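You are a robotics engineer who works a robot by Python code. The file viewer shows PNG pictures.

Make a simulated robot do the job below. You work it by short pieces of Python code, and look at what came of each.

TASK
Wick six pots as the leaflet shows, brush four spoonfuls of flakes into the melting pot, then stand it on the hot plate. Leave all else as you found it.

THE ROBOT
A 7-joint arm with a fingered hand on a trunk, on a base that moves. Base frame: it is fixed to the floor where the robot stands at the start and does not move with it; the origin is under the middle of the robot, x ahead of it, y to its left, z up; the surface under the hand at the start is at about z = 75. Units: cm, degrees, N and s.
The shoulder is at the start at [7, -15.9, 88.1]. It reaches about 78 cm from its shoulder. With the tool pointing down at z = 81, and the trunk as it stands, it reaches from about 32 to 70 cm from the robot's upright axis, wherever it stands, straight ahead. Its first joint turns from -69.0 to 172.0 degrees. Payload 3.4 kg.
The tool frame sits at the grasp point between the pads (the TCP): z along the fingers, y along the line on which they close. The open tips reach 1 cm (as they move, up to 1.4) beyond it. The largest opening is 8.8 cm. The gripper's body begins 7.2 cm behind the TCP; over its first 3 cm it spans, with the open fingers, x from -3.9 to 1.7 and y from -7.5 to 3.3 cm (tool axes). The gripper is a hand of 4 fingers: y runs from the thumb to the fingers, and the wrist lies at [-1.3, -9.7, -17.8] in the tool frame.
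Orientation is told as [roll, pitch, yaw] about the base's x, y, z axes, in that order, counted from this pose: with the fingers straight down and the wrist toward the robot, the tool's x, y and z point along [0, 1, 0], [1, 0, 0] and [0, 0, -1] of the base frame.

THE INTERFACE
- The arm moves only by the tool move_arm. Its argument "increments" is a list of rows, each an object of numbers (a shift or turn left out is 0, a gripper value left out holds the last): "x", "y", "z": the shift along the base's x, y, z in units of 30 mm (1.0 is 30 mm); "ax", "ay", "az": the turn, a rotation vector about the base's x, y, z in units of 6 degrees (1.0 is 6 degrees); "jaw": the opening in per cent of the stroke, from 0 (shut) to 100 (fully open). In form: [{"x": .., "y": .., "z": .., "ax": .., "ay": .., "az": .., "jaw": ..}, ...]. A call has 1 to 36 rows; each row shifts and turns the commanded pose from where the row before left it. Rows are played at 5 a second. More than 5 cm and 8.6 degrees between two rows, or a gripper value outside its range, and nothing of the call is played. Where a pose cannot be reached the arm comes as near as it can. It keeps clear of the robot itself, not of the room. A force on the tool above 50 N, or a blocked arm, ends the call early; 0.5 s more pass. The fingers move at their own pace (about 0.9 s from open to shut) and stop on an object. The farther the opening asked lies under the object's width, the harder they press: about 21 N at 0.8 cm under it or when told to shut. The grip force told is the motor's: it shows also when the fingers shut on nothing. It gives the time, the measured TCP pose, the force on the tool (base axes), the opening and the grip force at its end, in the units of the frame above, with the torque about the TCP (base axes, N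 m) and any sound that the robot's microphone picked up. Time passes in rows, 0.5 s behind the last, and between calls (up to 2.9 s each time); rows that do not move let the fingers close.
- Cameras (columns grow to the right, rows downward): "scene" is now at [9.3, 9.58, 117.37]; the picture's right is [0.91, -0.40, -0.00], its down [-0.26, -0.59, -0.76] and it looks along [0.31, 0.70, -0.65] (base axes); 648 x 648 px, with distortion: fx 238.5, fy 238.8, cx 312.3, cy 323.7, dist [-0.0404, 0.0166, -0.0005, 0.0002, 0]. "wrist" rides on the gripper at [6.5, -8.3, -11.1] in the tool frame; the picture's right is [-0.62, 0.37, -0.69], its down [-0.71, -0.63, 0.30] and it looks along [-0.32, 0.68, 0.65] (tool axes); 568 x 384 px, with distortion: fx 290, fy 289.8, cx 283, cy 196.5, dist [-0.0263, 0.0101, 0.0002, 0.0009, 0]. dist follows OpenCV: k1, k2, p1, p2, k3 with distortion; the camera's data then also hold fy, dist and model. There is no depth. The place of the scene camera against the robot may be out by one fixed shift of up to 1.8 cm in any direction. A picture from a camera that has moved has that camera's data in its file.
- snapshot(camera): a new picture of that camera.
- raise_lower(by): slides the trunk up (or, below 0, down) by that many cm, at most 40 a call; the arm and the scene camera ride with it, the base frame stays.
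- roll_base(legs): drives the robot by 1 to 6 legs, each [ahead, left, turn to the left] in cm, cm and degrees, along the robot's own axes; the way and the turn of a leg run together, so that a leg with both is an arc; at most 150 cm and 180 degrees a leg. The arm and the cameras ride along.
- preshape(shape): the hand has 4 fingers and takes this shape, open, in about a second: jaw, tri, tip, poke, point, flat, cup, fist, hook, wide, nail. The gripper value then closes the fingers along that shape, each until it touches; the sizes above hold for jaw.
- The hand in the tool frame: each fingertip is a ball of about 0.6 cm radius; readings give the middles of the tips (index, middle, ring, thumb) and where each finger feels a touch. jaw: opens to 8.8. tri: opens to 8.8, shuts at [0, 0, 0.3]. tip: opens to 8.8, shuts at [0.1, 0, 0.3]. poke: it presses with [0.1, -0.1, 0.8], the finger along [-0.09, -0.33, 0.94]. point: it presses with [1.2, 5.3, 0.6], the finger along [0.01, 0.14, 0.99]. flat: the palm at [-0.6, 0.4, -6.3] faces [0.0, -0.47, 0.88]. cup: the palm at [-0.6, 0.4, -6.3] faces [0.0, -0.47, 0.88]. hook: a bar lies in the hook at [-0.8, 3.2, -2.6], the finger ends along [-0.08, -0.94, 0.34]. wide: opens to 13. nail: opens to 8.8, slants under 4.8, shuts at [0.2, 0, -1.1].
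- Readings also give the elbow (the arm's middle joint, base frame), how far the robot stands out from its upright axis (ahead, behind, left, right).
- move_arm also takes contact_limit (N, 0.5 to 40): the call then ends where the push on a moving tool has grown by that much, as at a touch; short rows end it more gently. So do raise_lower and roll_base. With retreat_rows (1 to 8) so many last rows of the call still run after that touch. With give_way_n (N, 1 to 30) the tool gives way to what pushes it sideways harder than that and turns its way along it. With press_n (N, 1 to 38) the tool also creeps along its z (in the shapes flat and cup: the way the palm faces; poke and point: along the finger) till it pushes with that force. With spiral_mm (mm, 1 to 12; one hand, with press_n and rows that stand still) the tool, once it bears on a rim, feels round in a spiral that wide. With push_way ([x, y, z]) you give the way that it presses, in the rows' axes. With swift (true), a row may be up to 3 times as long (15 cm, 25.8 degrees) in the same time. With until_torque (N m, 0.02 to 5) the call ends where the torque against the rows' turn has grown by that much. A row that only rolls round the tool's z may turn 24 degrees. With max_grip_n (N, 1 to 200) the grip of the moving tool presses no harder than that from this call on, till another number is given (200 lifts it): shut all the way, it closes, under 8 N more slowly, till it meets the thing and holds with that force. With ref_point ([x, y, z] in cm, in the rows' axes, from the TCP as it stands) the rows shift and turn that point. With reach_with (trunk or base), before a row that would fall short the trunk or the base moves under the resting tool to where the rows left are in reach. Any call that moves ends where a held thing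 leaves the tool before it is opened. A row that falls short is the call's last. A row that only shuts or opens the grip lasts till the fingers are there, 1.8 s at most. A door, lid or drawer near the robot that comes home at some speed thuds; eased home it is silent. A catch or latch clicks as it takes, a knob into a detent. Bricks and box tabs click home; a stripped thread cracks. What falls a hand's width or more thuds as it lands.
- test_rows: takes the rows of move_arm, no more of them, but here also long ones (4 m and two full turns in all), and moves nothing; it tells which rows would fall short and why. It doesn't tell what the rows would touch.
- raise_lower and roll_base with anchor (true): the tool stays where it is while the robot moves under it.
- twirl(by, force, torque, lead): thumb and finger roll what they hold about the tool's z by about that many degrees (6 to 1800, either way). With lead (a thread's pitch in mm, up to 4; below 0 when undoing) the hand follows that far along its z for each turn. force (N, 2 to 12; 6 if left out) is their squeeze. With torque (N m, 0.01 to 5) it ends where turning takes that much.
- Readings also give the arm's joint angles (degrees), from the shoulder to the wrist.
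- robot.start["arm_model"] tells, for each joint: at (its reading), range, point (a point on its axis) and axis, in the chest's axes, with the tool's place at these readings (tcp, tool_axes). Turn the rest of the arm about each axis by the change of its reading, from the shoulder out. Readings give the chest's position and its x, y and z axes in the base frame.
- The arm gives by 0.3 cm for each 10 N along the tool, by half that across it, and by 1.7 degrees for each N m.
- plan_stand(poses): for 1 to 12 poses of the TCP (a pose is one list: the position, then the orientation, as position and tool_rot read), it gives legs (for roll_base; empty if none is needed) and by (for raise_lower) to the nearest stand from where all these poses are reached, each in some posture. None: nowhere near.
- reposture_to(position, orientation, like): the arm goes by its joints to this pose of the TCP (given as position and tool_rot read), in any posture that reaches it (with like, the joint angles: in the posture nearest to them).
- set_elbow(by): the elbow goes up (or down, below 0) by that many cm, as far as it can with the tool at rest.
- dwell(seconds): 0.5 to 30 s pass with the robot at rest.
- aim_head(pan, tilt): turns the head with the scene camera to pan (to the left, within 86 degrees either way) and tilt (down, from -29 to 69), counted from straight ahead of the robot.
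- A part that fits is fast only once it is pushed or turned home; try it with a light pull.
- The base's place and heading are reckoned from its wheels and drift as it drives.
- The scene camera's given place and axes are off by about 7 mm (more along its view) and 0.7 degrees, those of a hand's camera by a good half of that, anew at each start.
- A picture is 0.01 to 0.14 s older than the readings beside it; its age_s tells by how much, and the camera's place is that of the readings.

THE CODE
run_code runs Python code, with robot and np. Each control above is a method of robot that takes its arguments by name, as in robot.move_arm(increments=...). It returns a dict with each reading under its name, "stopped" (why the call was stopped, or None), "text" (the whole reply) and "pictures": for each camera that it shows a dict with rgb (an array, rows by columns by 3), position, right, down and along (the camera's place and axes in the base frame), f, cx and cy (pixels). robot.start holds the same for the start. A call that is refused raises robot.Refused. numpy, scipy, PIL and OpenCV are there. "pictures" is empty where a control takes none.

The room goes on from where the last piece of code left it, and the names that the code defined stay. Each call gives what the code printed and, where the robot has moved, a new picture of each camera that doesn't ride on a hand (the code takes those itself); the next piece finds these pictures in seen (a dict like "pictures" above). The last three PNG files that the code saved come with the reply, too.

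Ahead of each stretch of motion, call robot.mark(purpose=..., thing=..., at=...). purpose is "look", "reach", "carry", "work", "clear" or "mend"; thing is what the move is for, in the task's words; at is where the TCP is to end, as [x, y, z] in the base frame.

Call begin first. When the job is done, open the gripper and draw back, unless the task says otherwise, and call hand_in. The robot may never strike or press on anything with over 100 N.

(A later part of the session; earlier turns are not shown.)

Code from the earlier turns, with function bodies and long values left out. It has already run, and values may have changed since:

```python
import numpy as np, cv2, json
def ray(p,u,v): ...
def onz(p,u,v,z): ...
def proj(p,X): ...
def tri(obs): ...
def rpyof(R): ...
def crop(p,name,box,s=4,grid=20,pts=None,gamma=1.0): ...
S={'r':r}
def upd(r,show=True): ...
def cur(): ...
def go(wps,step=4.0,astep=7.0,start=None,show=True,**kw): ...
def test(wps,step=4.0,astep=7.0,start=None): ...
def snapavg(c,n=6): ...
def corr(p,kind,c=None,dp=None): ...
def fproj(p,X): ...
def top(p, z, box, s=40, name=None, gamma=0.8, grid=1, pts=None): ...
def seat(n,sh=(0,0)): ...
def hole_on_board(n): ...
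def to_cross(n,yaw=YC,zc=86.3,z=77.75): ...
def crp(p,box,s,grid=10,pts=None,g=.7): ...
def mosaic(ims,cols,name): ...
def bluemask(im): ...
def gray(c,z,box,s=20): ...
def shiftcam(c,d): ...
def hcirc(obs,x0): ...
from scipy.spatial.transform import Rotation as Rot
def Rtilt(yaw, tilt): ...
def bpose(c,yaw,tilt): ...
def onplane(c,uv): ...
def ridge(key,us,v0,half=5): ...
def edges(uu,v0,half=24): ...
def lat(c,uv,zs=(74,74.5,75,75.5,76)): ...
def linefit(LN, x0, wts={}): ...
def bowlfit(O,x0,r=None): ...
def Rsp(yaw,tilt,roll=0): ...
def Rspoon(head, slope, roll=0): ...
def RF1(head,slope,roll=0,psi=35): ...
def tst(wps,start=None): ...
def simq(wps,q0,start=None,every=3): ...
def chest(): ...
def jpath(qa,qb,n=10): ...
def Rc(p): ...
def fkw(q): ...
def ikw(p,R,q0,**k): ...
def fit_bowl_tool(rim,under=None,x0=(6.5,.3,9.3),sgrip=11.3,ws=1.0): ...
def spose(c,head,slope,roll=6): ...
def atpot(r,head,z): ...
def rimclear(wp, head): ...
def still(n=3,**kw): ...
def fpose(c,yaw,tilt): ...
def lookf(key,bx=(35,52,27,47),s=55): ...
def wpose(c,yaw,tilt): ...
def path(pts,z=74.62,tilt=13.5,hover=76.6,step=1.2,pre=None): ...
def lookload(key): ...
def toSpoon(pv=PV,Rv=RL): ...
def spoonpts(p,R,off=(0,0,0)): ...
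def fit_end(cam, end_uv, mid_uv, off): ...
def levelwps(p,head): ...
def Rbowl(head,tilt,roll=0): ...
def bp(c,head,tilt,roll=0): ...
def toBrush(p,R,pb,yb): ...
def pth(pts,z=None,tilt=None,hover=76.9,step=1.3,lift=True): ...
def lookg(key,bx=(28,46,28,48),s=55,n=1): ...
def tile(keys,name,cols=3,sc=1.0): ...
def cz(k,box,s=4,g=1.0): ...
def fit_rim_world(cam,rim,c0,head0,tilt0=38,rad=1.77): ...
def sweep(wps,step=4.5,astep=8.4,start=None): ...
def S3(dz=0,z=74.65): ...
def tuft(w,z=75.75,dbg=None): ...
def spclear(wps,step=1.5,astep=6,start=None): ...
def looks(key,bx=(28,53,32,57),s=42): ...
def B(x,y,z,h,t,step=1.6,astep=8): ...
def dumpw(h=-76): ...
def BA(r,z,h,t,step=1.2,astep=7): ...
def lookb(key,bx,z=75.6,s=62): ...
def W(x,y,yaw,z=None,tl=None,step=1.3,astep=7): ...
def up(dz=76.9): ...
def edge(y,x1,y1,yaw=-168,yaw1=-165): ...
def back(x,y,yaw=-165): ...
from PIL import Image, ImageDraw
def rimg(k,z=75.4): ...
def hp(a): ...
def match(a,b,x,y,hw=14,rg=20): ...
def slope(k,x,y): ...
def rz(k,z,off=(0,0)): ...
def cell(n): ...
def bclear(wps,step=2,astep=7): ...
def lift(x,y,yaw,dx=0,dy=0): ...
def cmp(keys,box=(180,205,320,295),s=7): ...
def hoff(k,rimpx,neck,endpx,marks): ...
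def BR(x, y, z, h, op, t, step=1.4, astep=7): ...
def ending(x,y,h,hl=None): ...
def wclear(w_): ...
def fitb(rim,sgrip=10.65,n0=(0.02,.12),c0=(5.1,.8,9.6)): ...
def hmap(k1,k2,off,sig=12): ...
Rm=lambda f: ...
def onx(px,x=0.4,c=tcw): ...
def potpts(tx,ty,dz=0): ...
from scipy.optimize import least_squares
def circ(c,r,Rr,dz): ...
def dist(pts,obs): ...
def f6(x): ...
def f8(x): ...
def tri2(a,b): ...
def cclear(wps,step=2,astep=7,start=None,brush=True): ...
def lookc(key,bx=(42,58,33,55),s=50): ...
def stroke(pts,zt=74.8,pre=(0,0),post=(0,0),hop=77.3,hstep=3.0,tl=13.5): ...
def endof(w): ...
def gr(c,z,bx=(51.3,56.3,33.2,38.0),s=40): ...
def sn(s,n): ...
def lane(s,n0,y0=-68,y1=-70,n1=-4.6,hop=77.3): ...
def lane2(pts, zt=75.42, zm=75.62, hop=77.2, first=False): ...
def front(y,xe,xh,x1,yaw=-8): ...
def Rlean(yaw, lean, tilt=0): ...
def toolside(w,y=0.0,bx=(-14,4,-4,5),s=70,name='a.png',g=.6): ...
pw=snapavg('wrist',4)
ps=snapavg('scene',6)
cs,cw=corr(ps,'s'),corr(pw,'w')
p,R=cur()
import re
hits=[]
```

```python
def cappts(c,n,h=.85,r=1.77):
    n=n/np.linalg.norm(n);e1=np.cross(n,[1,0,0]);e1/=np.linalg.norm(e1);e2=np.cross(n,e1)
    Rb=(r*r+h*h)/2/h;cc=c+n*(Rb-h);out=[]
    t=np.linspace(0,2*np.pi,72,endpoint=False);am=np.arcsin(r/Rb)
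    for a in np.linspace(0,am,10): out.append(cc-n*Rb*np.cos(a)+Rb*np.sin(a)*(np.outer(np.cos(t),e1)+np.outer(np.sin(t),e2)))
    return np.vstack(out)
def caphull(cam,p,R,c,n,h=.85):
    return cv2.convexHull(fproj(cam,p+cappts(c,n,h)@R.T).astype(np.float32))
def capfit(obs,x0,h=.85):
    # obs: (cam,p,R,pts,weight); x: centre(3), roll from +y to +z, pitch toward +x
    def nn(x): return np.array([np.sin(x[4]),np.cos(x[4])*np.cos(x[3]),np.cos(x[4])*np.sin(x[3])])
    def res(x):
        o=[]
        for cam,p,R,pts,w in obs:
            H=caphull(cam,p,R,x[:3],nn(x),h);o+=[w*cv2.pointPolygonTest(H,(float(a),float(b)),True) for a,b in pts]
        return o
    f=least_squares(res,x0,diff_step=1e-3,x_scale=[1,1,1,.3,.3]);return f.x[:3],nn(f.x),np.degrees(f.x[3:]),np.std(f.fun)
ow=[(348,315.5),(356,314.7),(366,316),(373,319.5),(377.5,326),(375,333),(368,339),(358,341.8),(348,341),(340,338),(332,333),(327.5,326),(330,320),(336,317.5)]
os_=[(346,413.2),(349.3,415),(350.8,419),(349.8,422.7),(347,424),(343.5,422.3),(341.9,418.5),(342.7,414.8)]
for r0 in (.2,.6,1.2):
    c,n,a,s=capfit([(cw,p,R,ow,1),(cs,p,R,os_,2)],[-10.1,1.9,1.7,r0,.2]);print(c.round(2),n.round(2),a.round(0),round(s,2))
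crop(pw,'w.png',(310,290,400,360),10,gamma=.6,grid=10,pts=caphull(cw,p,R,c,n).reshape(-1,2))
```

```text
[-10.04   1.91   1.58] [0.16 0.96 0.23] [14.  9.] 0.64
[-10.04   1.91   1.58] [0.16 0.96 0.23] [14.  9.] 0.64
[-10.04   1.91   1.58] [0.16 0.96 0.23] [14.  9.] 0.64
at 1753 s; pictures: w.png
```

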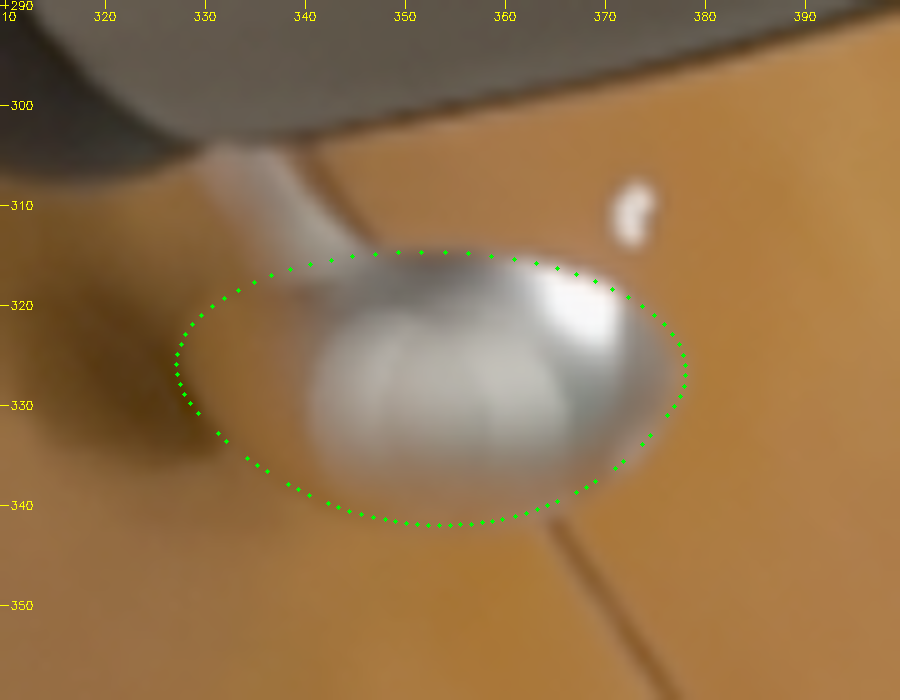

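```python
SPF=dict(c=c.copy(),n=n.copy())
p,R=cur()
wps=[dict(p=[21,62.6,9],step=1.5),dict(p=[13,60.5,17],step=2.5),dict(p=[9.5,59,25],step=2.5),dict(p=[9,58.5,27],step=1.2)]
t=test(wps)
print('cam',(np.array([9,58.5,27])+R@[6.5,-8.3,-11.1]).round(1),'wrist',(np.array([9,58.5,27])+R@[-1.3,-9.7,-17.8]).round(1),'bowl',(np.array([9,58.5,27])+R@c).round(1))
s0=robot.start['pictures']['scene']
Image.fromarray(s0['rgb']).resize((1296,1296),Image.BICUBIC).save('s.png')
# base front edge in the present picture
for z in (20,25,30): print(z,onz(cs,340,495,z).round(1),onz(cs,425,540,z).round(1))
```

```text
15 every row is in reach
fingertips at the last pose, as now bent (base frame): [[9.3, 58.3, 26.8], [8.5, 57.2, 31.7], [7.1, 56.9, 32.3], [8.9, 58.9, 27.1]]
cam [14.6 64.2 40.1] wrist [ 7.  62.1 46.9] bowl [-0.7 55.4 24.9]
20 [-8.5 66.  20. ] [-15.6  51.6  20. ]
25 [-9.2 66.5 25. ] [-15.7  53.3  25. ]
30 [-10.  67.  30.] [-15.8  55.1  30. ]
at 1753 s; pictures: scene, s.png
```

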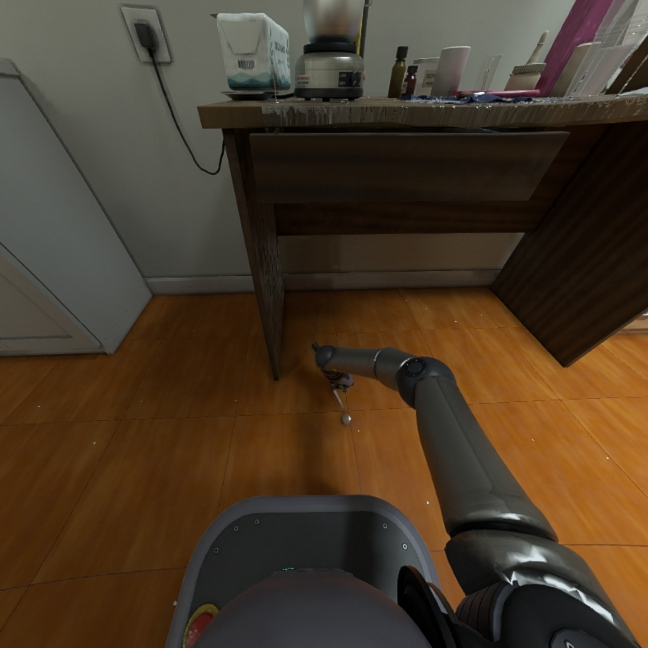

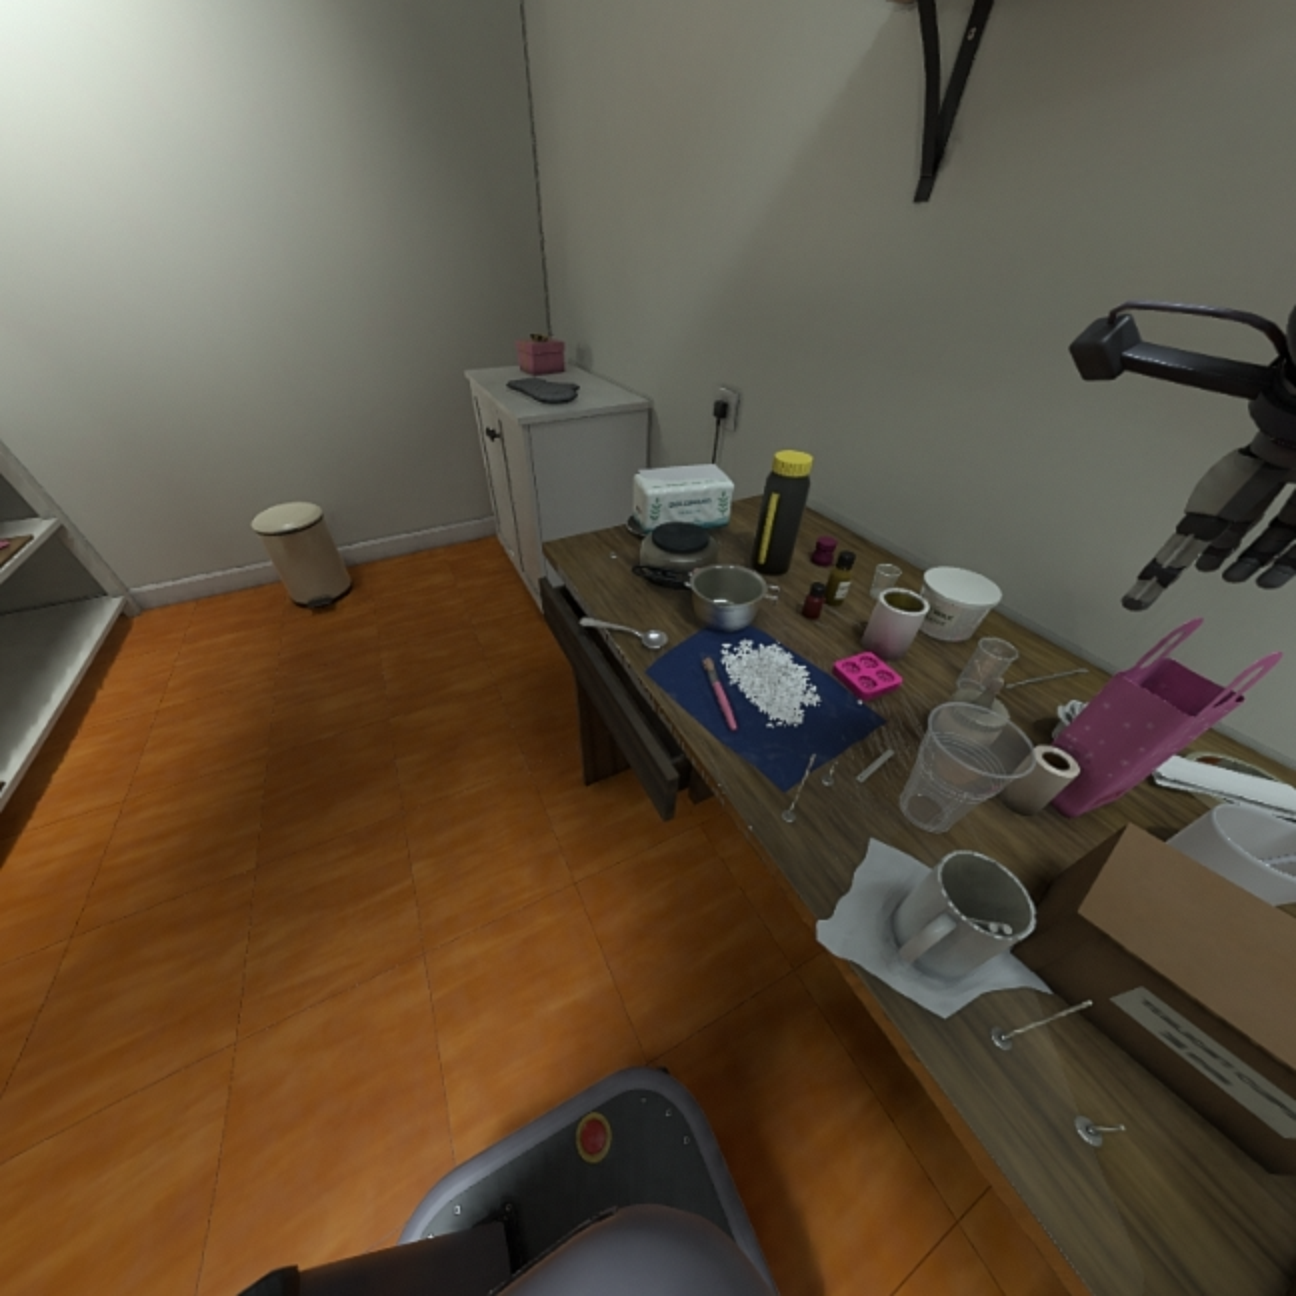

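```python
robot.mark(purpose='mend',thing='spoon',at=[9,58.5,85])
r=go(wps)
pw=snapavg('wrist',3);crop(pw,'w.png',(160,120,480,384),3,gamma=.6)
if r['stopped'] is None and 0.4<r['gripper_width']<1.2 and abs(r['position'][0]-9)<1:
    r=upd(robot.raise_lower(by=30),True)
    pw=snapavg('wrist',3);crop(pw,'w2.png',(0,0,568,384),2,gamma=.6)
```

```text
stopped: None | t=1756.4 position=[8.92, 58.56, 26.98] tool_rot=[0.1, 17.4, -80.0] wrist_force=[0.8, -0.5, -0.8] torque=[0.03, -0.01, -0.01] gripper_width=0.59 finger_force=16.1
    touch: [[0.23, 0.08, 0.09], -, -, [0.25, 0.01, 0.24]]
    joint angles: [119.3, 46.1, 53.6, 125.0, 89.2, 84.5, -27.7]
    elbow: [-4.88, 37.62, 57.76]
    joints allow a turn about the tool's z of: [270.0, -110.0]
stopped: None | t=1760.4 position=[9.05, 58.4, 56.94] tool_rot=[0.0, 17.4, -80.0] wrist_force=[-0.9, -0.3, -0.7] torque=[0.0, -0.01, -0.03] gripper_width=0.48 finger_force=15.7
    touch: [[0.2, 0.03, 0.18], -, -, [0.3, 0.06, 0.21]]
    joint angles: [119.6, 46.0, 53.5, 124.8, 89.4, 84.5, -27.9]
    elbow: [-5.01, 37.48, 87.31]
at 1760 s; pictures: scene, w.png, w2.png
```

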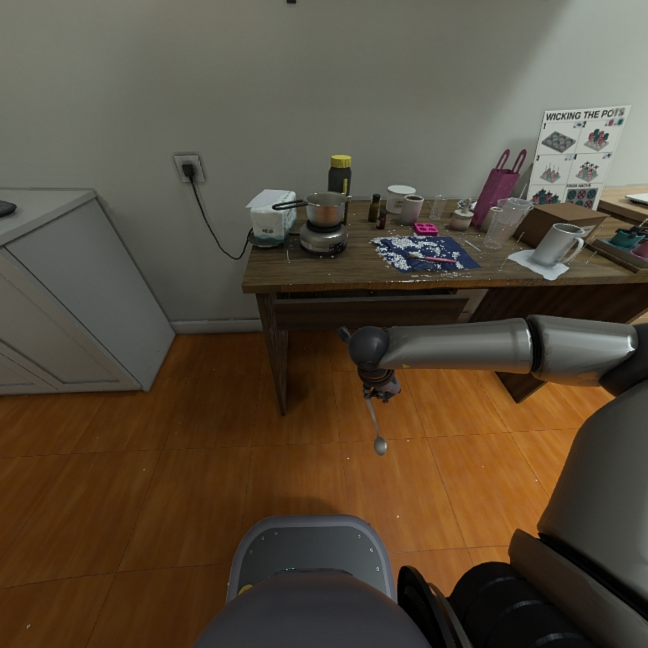

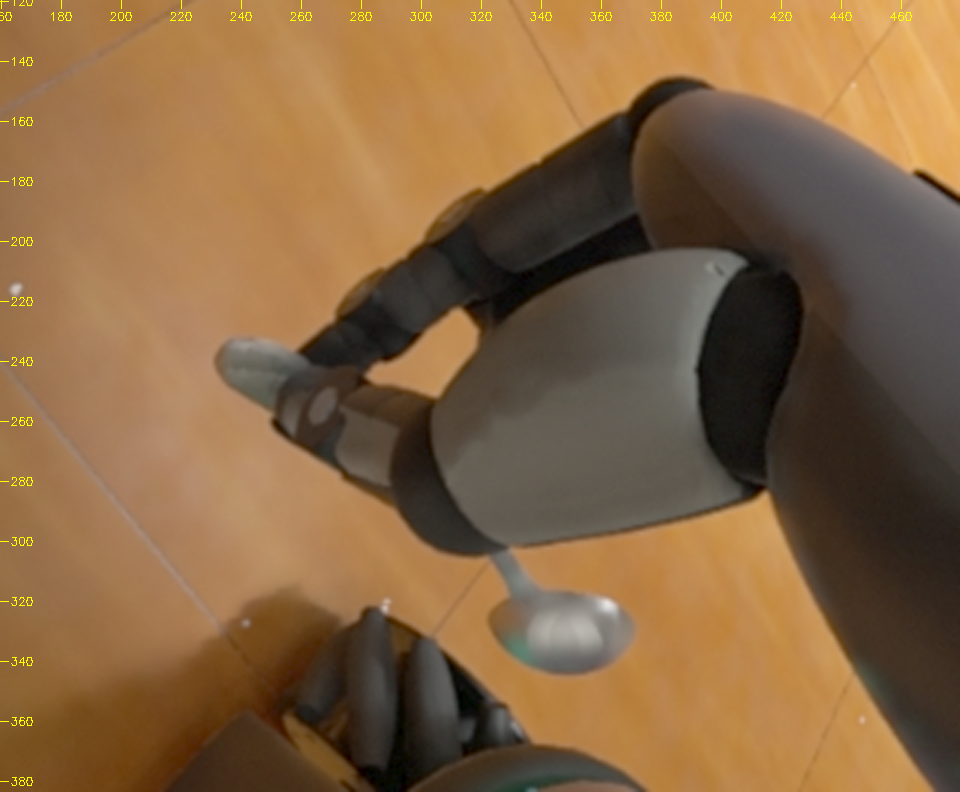

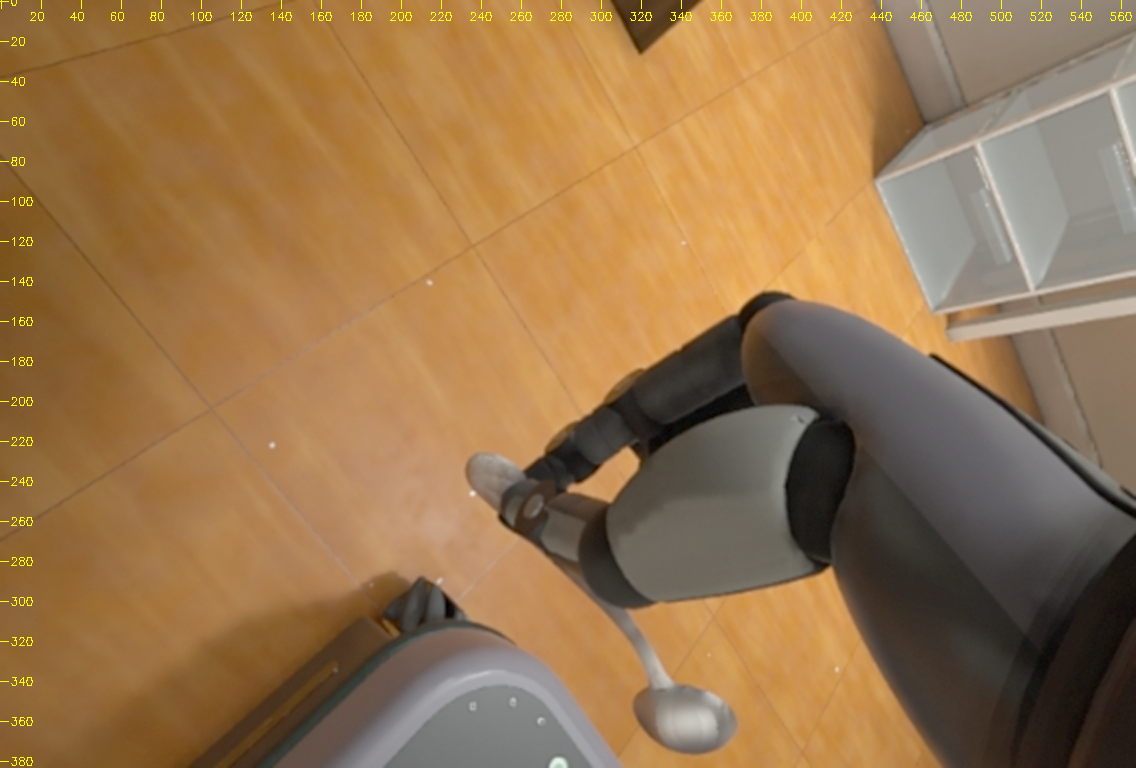

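```python
ps=snapavg('scene',5);pw=snapavg('wrist',3)
print(S['r']['fingertips'],S['r']['chest_position'] if 'chest_position' in S['r'] else [k for k in S['r']])
crop(ps,'s.png',(345,380,415,465),11,grid=10,gamma=.7)
crop(pw,'w.png',(220,210,400,384),6,gamma=.7,grid=10)
cs=corr(ps,'s');cw=corr(pw,'w')
top(cs,75,(22,56,30,84),22,'a.png',grid=2,pts=[(45.2,67.1),(32.82,52.14),(25.56,61.81),(37.5,77),(35.1,53),(27.9,62.7)]);
```

```text
[[0.22, 0.36, 0.21], [-0.72, -0.24, -4.94], [-2.06, -0.46, -5.37], [0.2, -0.41, 0.11]] ['stopped', 'text', 't', 'position', 'tool_rot', 'wrist_force', 'torque', 'gripper_width', 'finger_force', 'shape', 'fingertips', 'touch', 'joint angles', 'elbow', 'trunk travel left (down, up)', 'robot x, y, heading', 'stands out', 'chest position', 'chest axes', 'head pan, tilt', 'pictures']
at 1760 s; pictures: s.png, w.png, a.png
```

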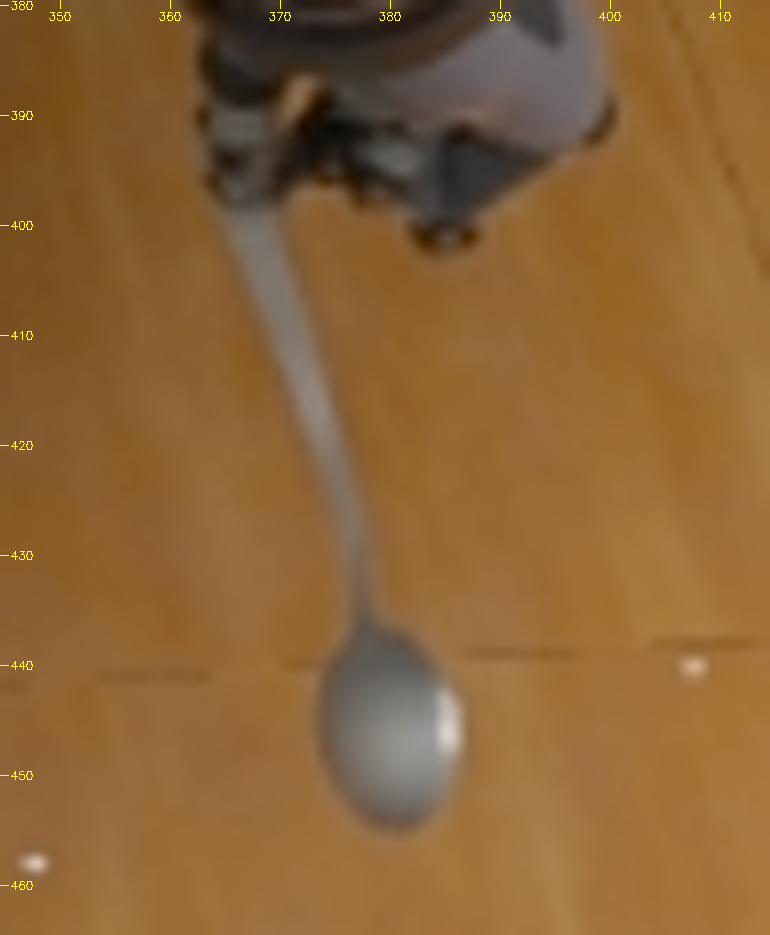

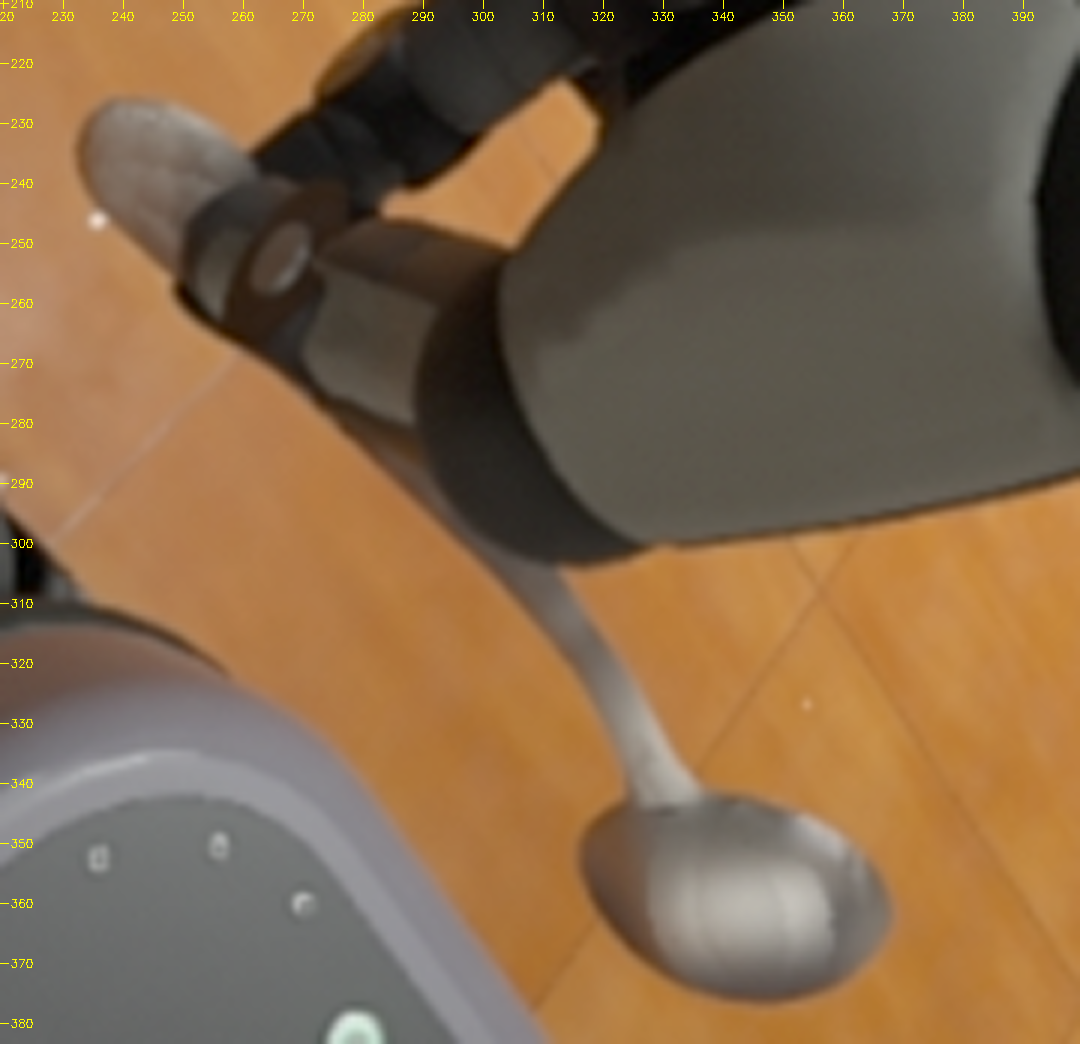

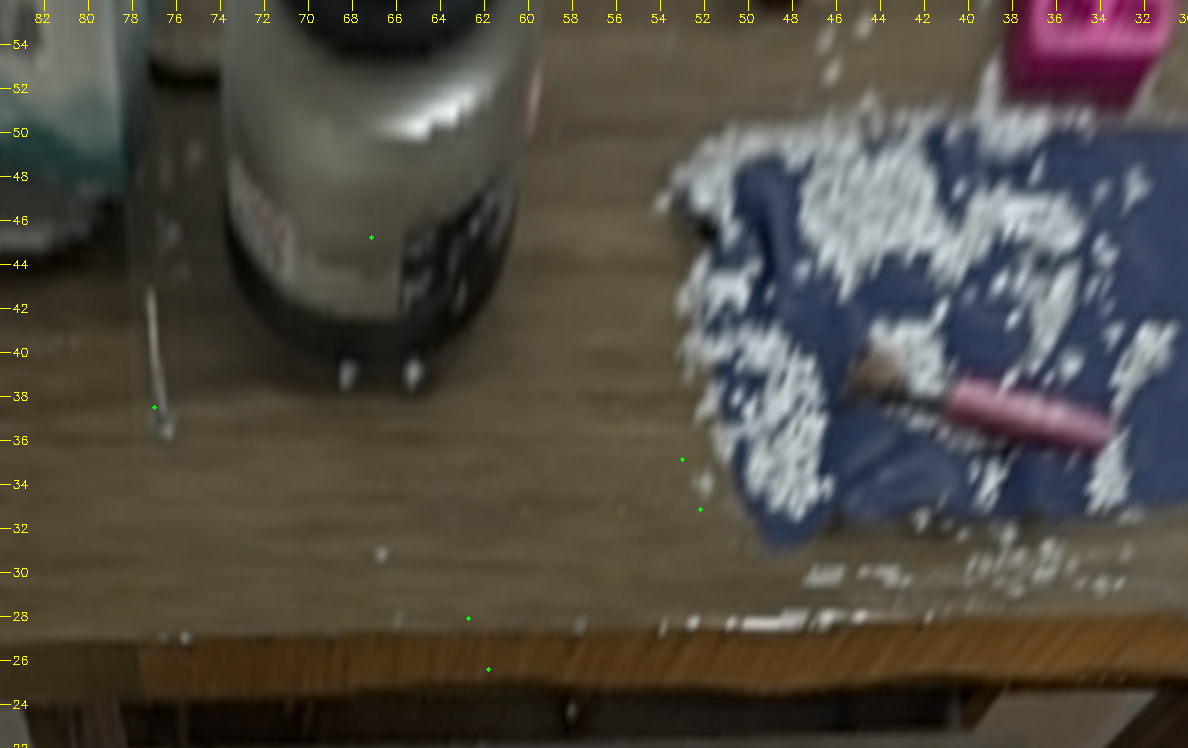

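```python
p,R=cur()
ow=[(336,341.6),(346,342.6),(356,346.3),(364,352.5),(367.9,361),(365,369.5),(357,374.7),(346,376.3),(334,374),(324,367.5),(317.5,359.5),(316,352.5),(319,345.8)]
os_=[(379.5,436.6),(383.5,439),(386.4,444),(386.4,449),(384,453.6),(380.5,455.2),(376.5,453.2),(373.8,448),(373.6,442.5),(375.5,438.3)]
c,n,a,s=capfit([(cw,p,R,ow,1),(cs,p,R,os_,2)],[-10.1,1.,1.7,.2,.1]);print(c.round(2),n.round(2),a.round(0),round(s,2),np.linalg.norm(c-[.2,0,.16]))
SPF=dict(c=c.copy(),n=n.copy())
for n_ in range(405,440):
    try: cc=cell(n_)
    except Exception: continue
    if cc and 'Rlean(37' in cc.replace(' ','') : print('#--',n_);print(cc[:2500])
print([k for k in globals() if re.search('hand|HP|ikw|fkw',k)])
```

```text
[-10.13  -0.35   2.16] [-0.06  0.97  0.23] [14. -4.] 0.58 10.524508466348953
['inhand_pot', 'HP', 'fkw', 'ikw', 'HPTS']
at 1760 s; pictures: none, as the robot has not moved
```

```python
G0=np.array([.2,0,.16])
def Rplace(head,roll,slope,c=None,n=None):
    c=SPF['c'] if c is None else c;n=SPF['n'] if n is None else n
    a=c-G0;a=a/np.linalg.norm(a);nn=n-(n@a)*a;nn/=np.linalg.norm(nn)
    A=np.array([a,nn,np.cross(a,nn)]).T
    hd=np.radians(head);aw=np.array([np.cos(hd)*np.cos(np.radians(slope)),np.sin(hd)*np.cos(np.radians(slope)),np.sin(np.radians(slope))])
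    h=np.array([-np.sin(hd),np.cos(hd),0]);u=np.cross(aw,h)
    nw=np.cos(np.radians(roll))*u+np.sin(np.radians(roll))*h
    return np.array([aw,nw,np.cross(aw,nw)]).T@A.T
RP=Rplace(-57,62,2)
print(rpyof(RP),'tool axes',RP.T.round(2))
gp=np.array([29.8,63.1,76.25]);pP=gp-RP@G0
for nm,q in (('bowl',SPF['c']),('thumbtip',[.2,-.41,.11]),('IP',[0,-2,-1.8]),('MCP',[0,-3.5,-4.5]),('body',[-3.9,-7.5,-10.2]),('cam',[6.5,-8.3,-11.1]),('wrist',[-1.3,-9.7,-17.8]),('knuck',[0,3.5,-3])): print(nm,(pP+RP@q).round(1))
dz=np.array([0,0,-28.])
p,R=cur()
Rm=Rot.from_rotvec(Rot.from_matrix(RP@R.T).as_rotvec()*.6).as_matrix()@R
wps=[dict(p=np.array([17,61,85])+dz,R=Rm),dict(p=pP+[-1.5,0,6]+dz,R=RP),dict(p=pP+dz)]
t=test(wps)
print(t.keys())
```

```text
[-15.21 -40.49  37.19] tool axes [[-0.45  0.87 -0.2 ]
 [ 0.61  0.46  0.65]
 [ 0.66  0.17 -0.73]]
bowl [35.5 54.3 76.6]
thumbtip [29.5 62.9 76. ]
IP [27.4 61.7 76.4]
MCP [24.7 60.5 77.4]
body [20.3 54.3 79.8]
cam [14.5 62.9 77.9]
wrist [12.8 54.3 83.4]
knuck [29.9 64.  80.9]
21 every row is in reach
fingertips at the last pose, as now bent (base frame): [[30.0, 63.5, 48.6], [26.6, 61.5, 52.2], [26.8, 60.1, 52.7], [29.4, 63.1, 48.2]]
dict_keys(['stopped', 'text', 'every row is in reach', 'fingertips at the last pose, as now bent (base frame)', 'pictures'])
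at 1760 s; pictures: scene
```

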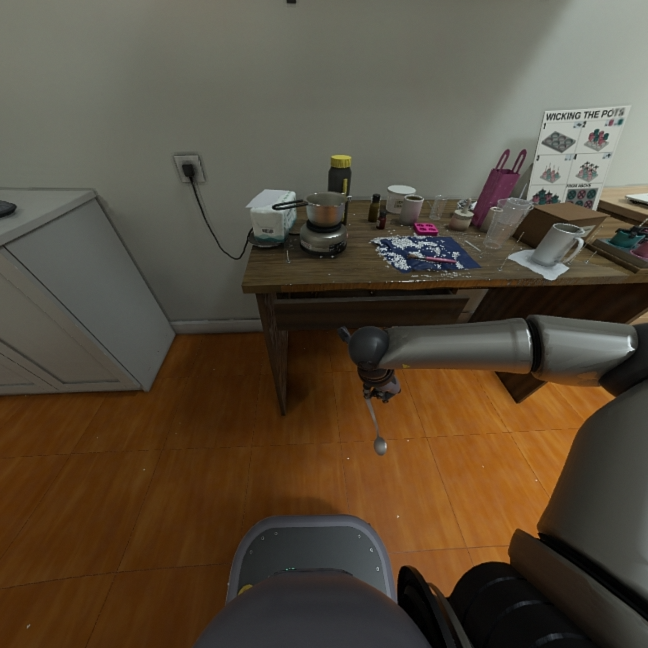

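```python
robot.mark(purpose='mend',thing='spoon',at=[float(v) for v in pP.round(1)])
r=upd(robot.raise_lower(by=28),True)
p,R=cur()
if r['stopped'] is None and p[2]>83:
    wps=[dict(p=[17,61,85],R=Rm),dict(p=pP+[-1.5,0,6],R=RP),dict(p=pP+[-.4,0,3],step=1)]
    t=test(wps)
    if 'every row' in t['text']:
        r=go(wps)
ps=snapavg('scene',5);pw=snapavg('wrist',3)
cs=corr(ps,'s');cw=corr(pw,'w');p,R=cur()
u,v=proj(cs,p)[0];u=int(u);v=int(v)
crop(ps,'s.png',(u-40,v-50,u+70,v+40),10,grid=10,gamma=.7)
crop(pw,'w.png',(0,0,568,384),2,gamma=.7);print(S['r']['fingertips'])
```

```text
stopped: None | t=1764.6 position=[9.07, 58.45, 85.02] tool_rot=[0.0, 17.4, -80.0] wrist_force=[1.1, -0.4, -0.6] torque=[-0.01, -0.01, 0.0] gripper_width=0.46 finger_force=16.4
    touch: [[0.07, 0.13, 0.19], -, -, [0.21, 0.01, 0.18]]
    joint angles: [119.7, 46.0, 53.6, 124.8, 89.6, 84.6, -27.9]
    elbow: [-4.76, 37.64, 115.76]
23 every row is in reach
fingertips at the last pose, as now bent (base frame): [[29.6, 63.4, 79.5], [26.3, 61.4, 83.1], [26.4, 60.0, 83.6], [29.0, 63.0, 79.1]]
stopped: None | t=1770.4 position=[29.35, 62.89, 79.59] tool_rot=[-14.8, -40.5, 37.0] wrist_force=[0.4, -0.3, 0.2] torque=[0.02, 0.0, -0.01] gripper_width=0.47 finger_force=16.3
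    touch: [[0.2, 0.11, 0.18], -, -, [0.18, 0.02, 0.2]]
    joint angles: [104.2, 33.3, 28.3, 99.0, -42.9, 48.8, -33.6]
    elbow: [-0.35, 41.75, 109.97]
    joints allow a turn about the tool's z of: [350.0, -170.0]
[[0.22, 0.36, 0.21], [-0.72, -0.24, -4.94], [-2.06, -0.46, -5.37], [0.2, -0.41, 0.11]]
at 1771 s; pictures: scene, s.png, w.png
```

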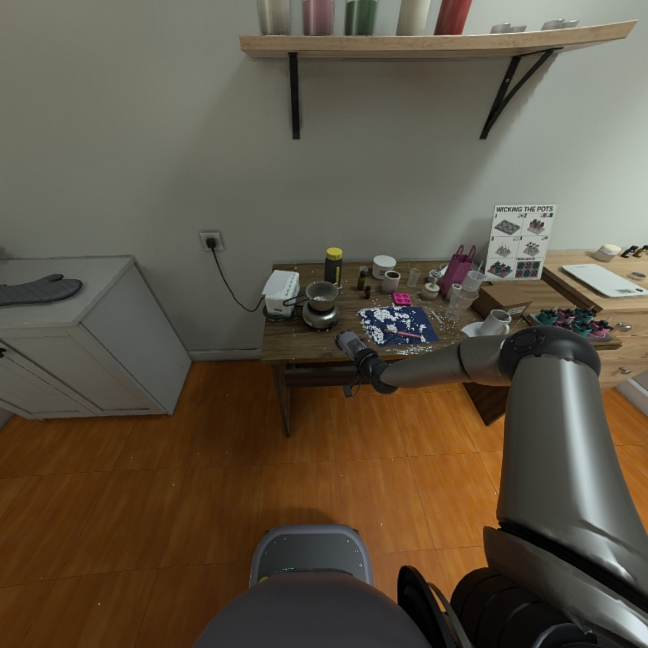

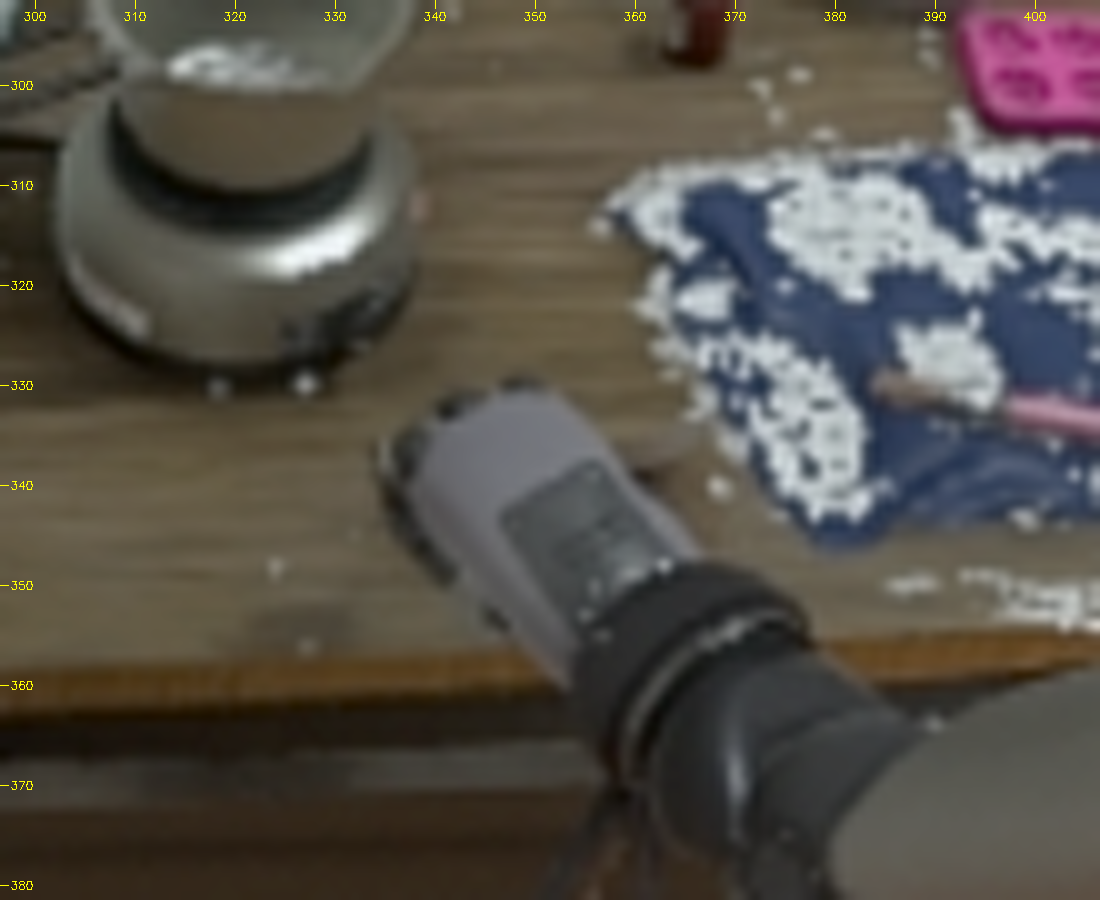

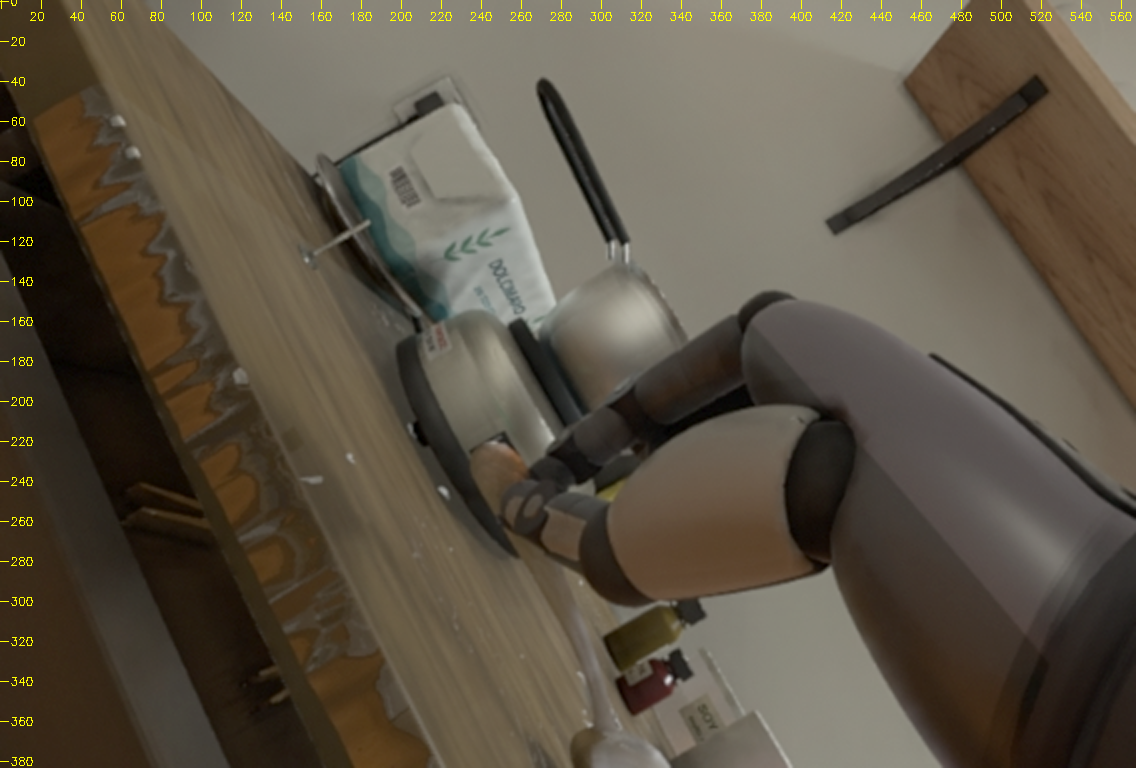

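```python
crop(pw,'w.png',(220,200,380,384),6,gamma=.7,grid=10)
crop(ps,'s.png',(345,322,385,352),26,grid=5,gamma=.7)
X,res=tri([(cs,362.5,336.5),(cw,310,381)]);print(X.round(2),res,(R.T@(X-p)).round(2),np.linalg.norm(X-p-R@G0))
o,d=ray(cw,310,381);g=p+R@G0
b=d@(o-g);tt=-b+np.sqrt(b*b-((o-g)@(o-g)-10.52**2));X2=o+tt*d;print(X2.round(2),(R.T@(X2-p)).round(2),proj(cs,X2))
```

```text
[33.79 54.4  77.21] [array([-0.3, -0.1]), array([0.8, 2. ])] [-8.93 -2.74  3.19] 10.002666511310172
[34.52 54.23 77.08] [-9.39 -2.45  3.72] [[362.26 334.96]]
at 1771 s; pictures: w.png, s.png
```

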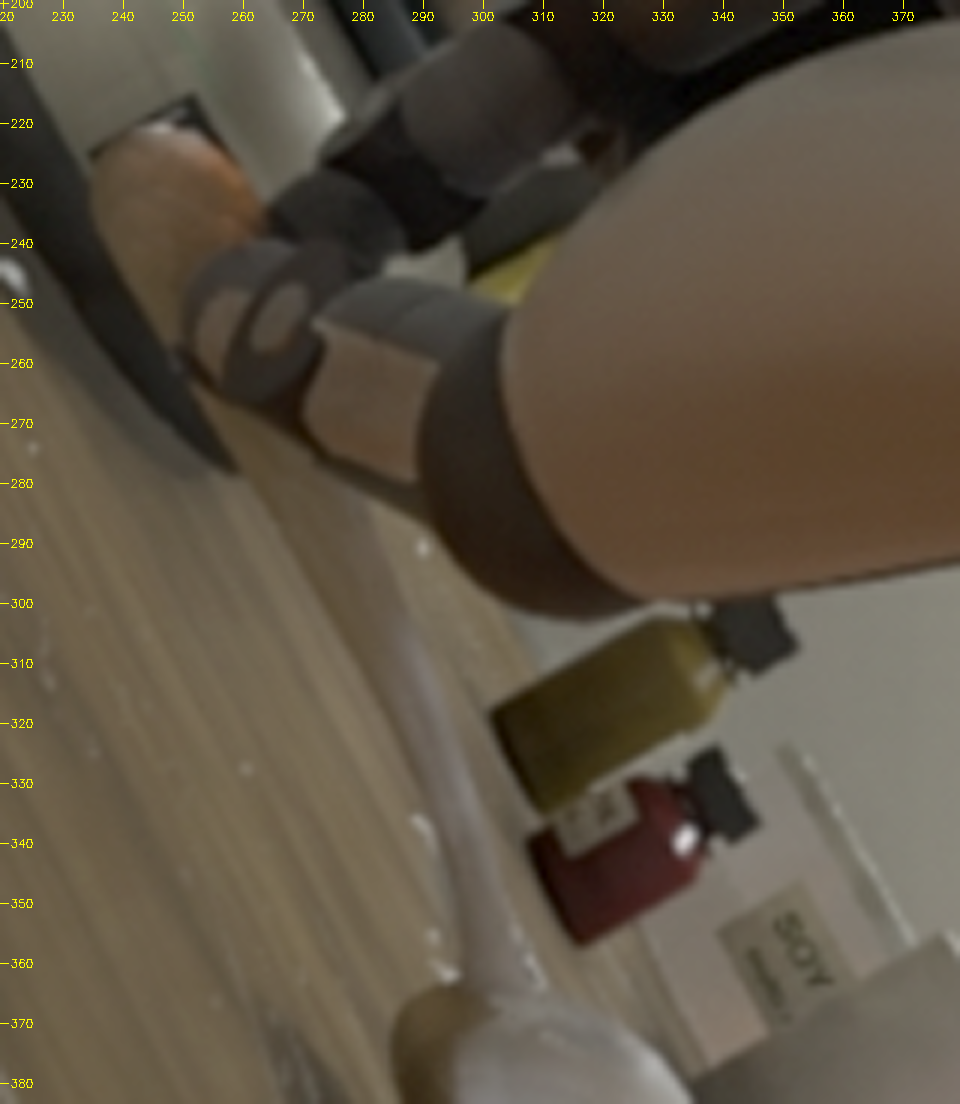

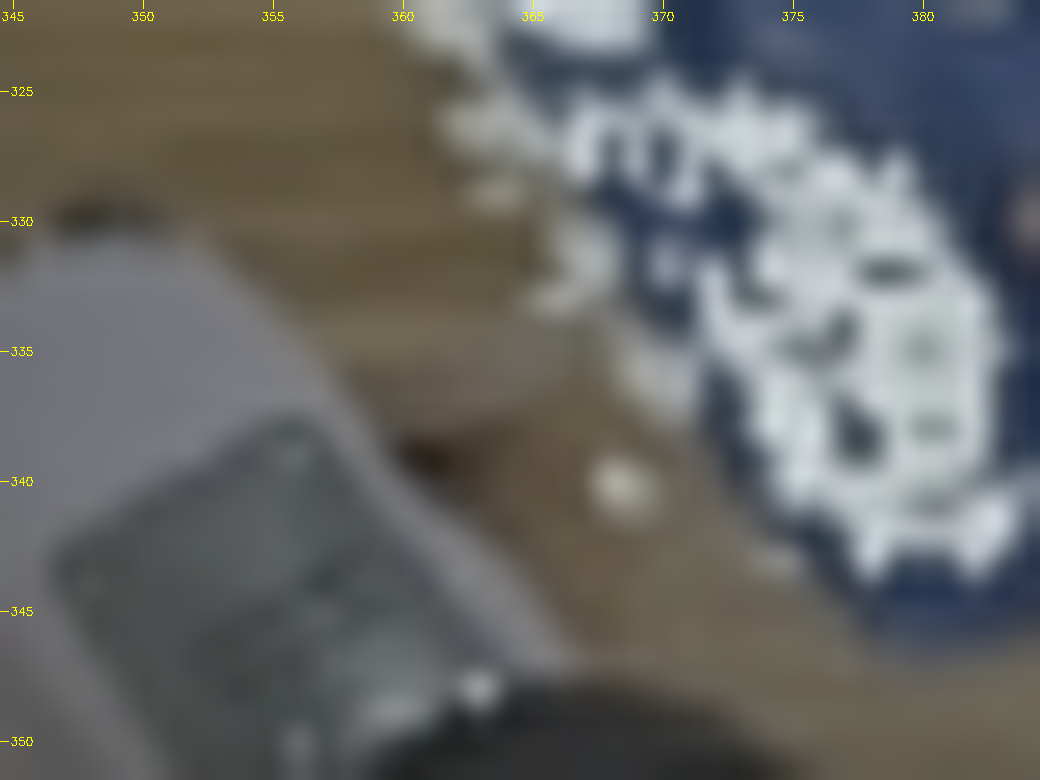

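```python
print([onz(cw,*uv,75).round(1) for uv in((60,60),(120,188),(160,270),(215,384))],onz(cs,320,358,75).round(1),onz(cw,153,128,75.1).round(1))
robot.mark(purpose='mend',thing='spoon',at=[float(v) for v in pP.round(1)])
r=go([dict(p=pP+[.1,0,1],step=.7),dict(p=pP+[.2,0,-.05],step=.3)],contact_limit=3)
pw=snapavg('wrist',4);cw=corr(pw,'w');p,R=cur()
crop(pw,'w.png',(180,190,400,384),5,gamma=.7,grid=10)
```

```text
[array([26.9, 76.2, 75. ]), array([26.9, 68.7, 75. ]), array([27. , 64.4, 75. ]), array([27. , 59.1, 75. ])] [27.2 68.2 75. ] [36.3 76.3 75.1]
stopped: None | t=1773.2 position=[29.89, 62.82, 76.29] tool_rot=[-14.9, -40.7, 37.0] wrist_force=[-0.9, -0.1, 2.0] torque=[0.0, -0.01, 0.04] gripper_width=0.46 finger_force=16.1
    touch: [[0.3, 0.17, 0.2], -, -, [0.16, -0.06, 0.28]]
    joint angles: [98.2, 30.8, 28.9, 93.0, -45.2, 50.4, -31.0]
    elbow: [0.59, 43.33, 107.83]
    joints allow a turn about the tool's z of: [340.0, -170.0]
at 1774 s; pictures: scene, w.png
```

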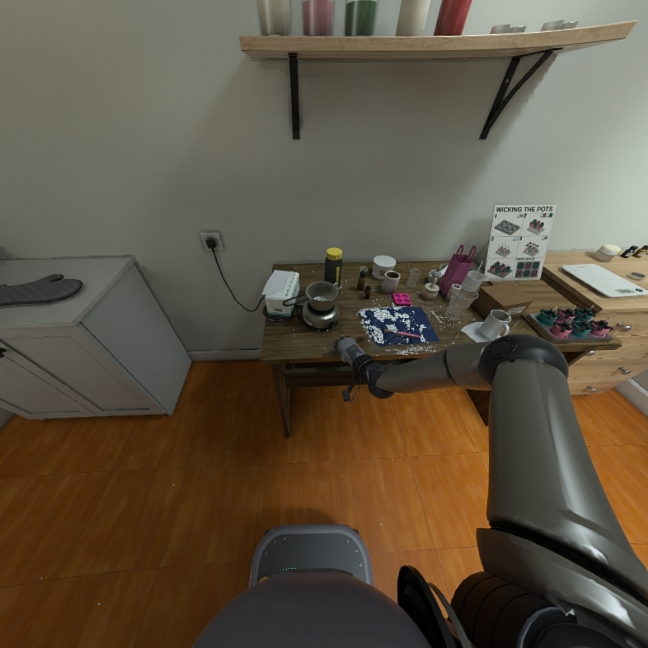

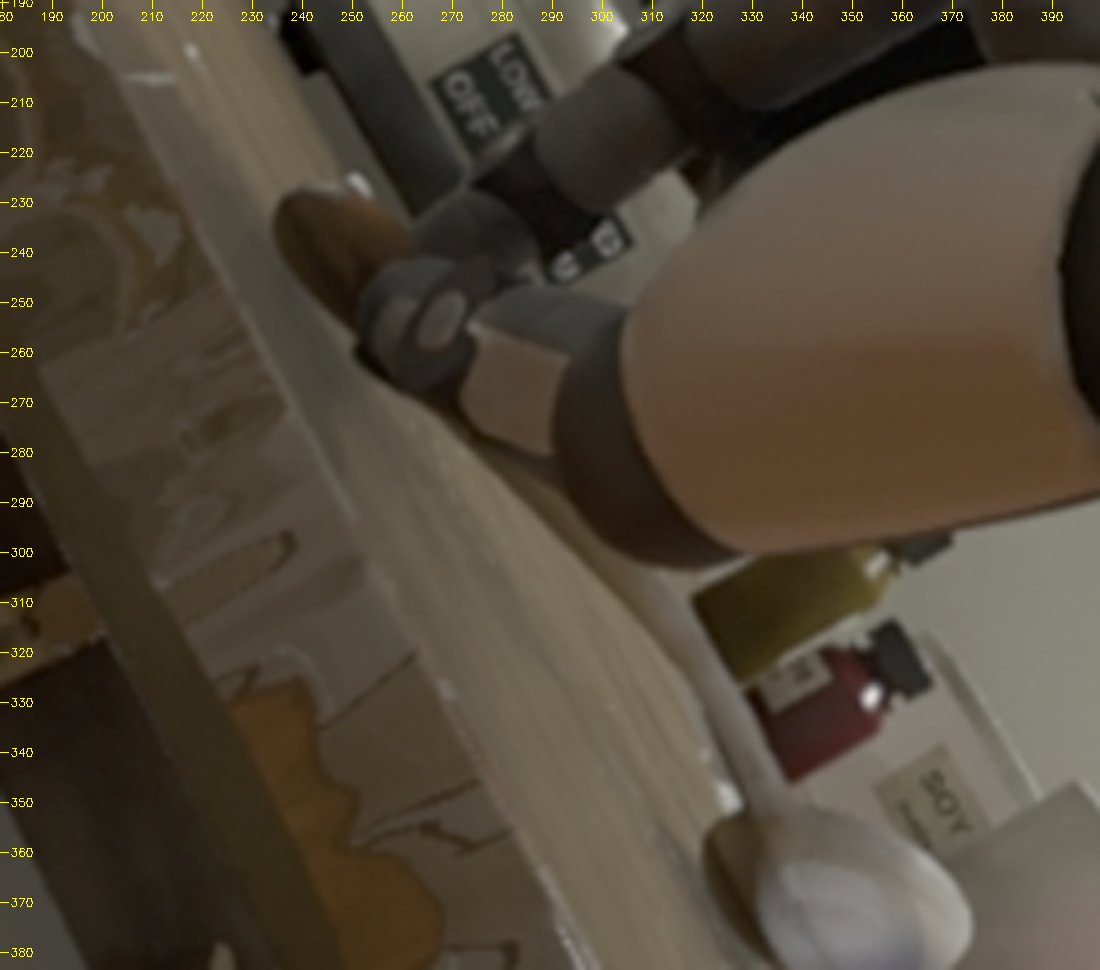

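```python
o,d=ray(cw,347,371);g=p+R@G0
b=d@(o-g);tt=-b+np.sqrt(b*b-((o-g)@(o-g)-10.52**2));X2=o+tt*d;print('bowl',X2.round(2))
robot.mark(purpose='clear',thing='spoon',at=[29.9,62.8,77.6])
rows=[dict(z=.2/3,jaw=6),dict(z=.2/3,jaw=10),dict(z=.17/3,jaw=14),dict(z=.17/3,jaw=19),dict(z=.17/3,jaw=25),dict(z=.17/3,jaw=31),dict(z=.17/3,jaw=38),dict(z=.15/3,jaw=45)]
r=upd(robot.move_arm(increments=rows),True);print(r['fingertips'])
pw=snapavg('wrist',4);cw=corr(pw,'w');p,R=cur()
crop(pw,'w.png',(160,170,400,384),5,gamma=.7,grid=10)
```

```text
bowl [34.79 53.71 76.44]
stopped: None | t=1775.7 position=[29.97, 62.95, 77.62] tool_rot=[-14.7, -40.5, 36.9] wrist_force=[0.2, -0.5, 1.0] torque=[-0.02, -0.01, 0.02] gripper_width=3.88 finger_force=0.2
    touch: [-, -, -, [0.37, -2.82, 1.05]]
    joint angles: [100.5, 31.4, 28.6, 94.9, -44.2, 49.6, -31.6]
    elbow: [0.2, 42.74, 108.81]
    joints allow a turn about the tool's z of: [350.0, -170.0]
[[0.03, 2.56, 0.38], [-0.72, -0.34, -4.05], [-2.12, -0.59, -4.59], [0.1, -2.51, 0.14]]
at 1776 s; pictures: scene, w.png
```

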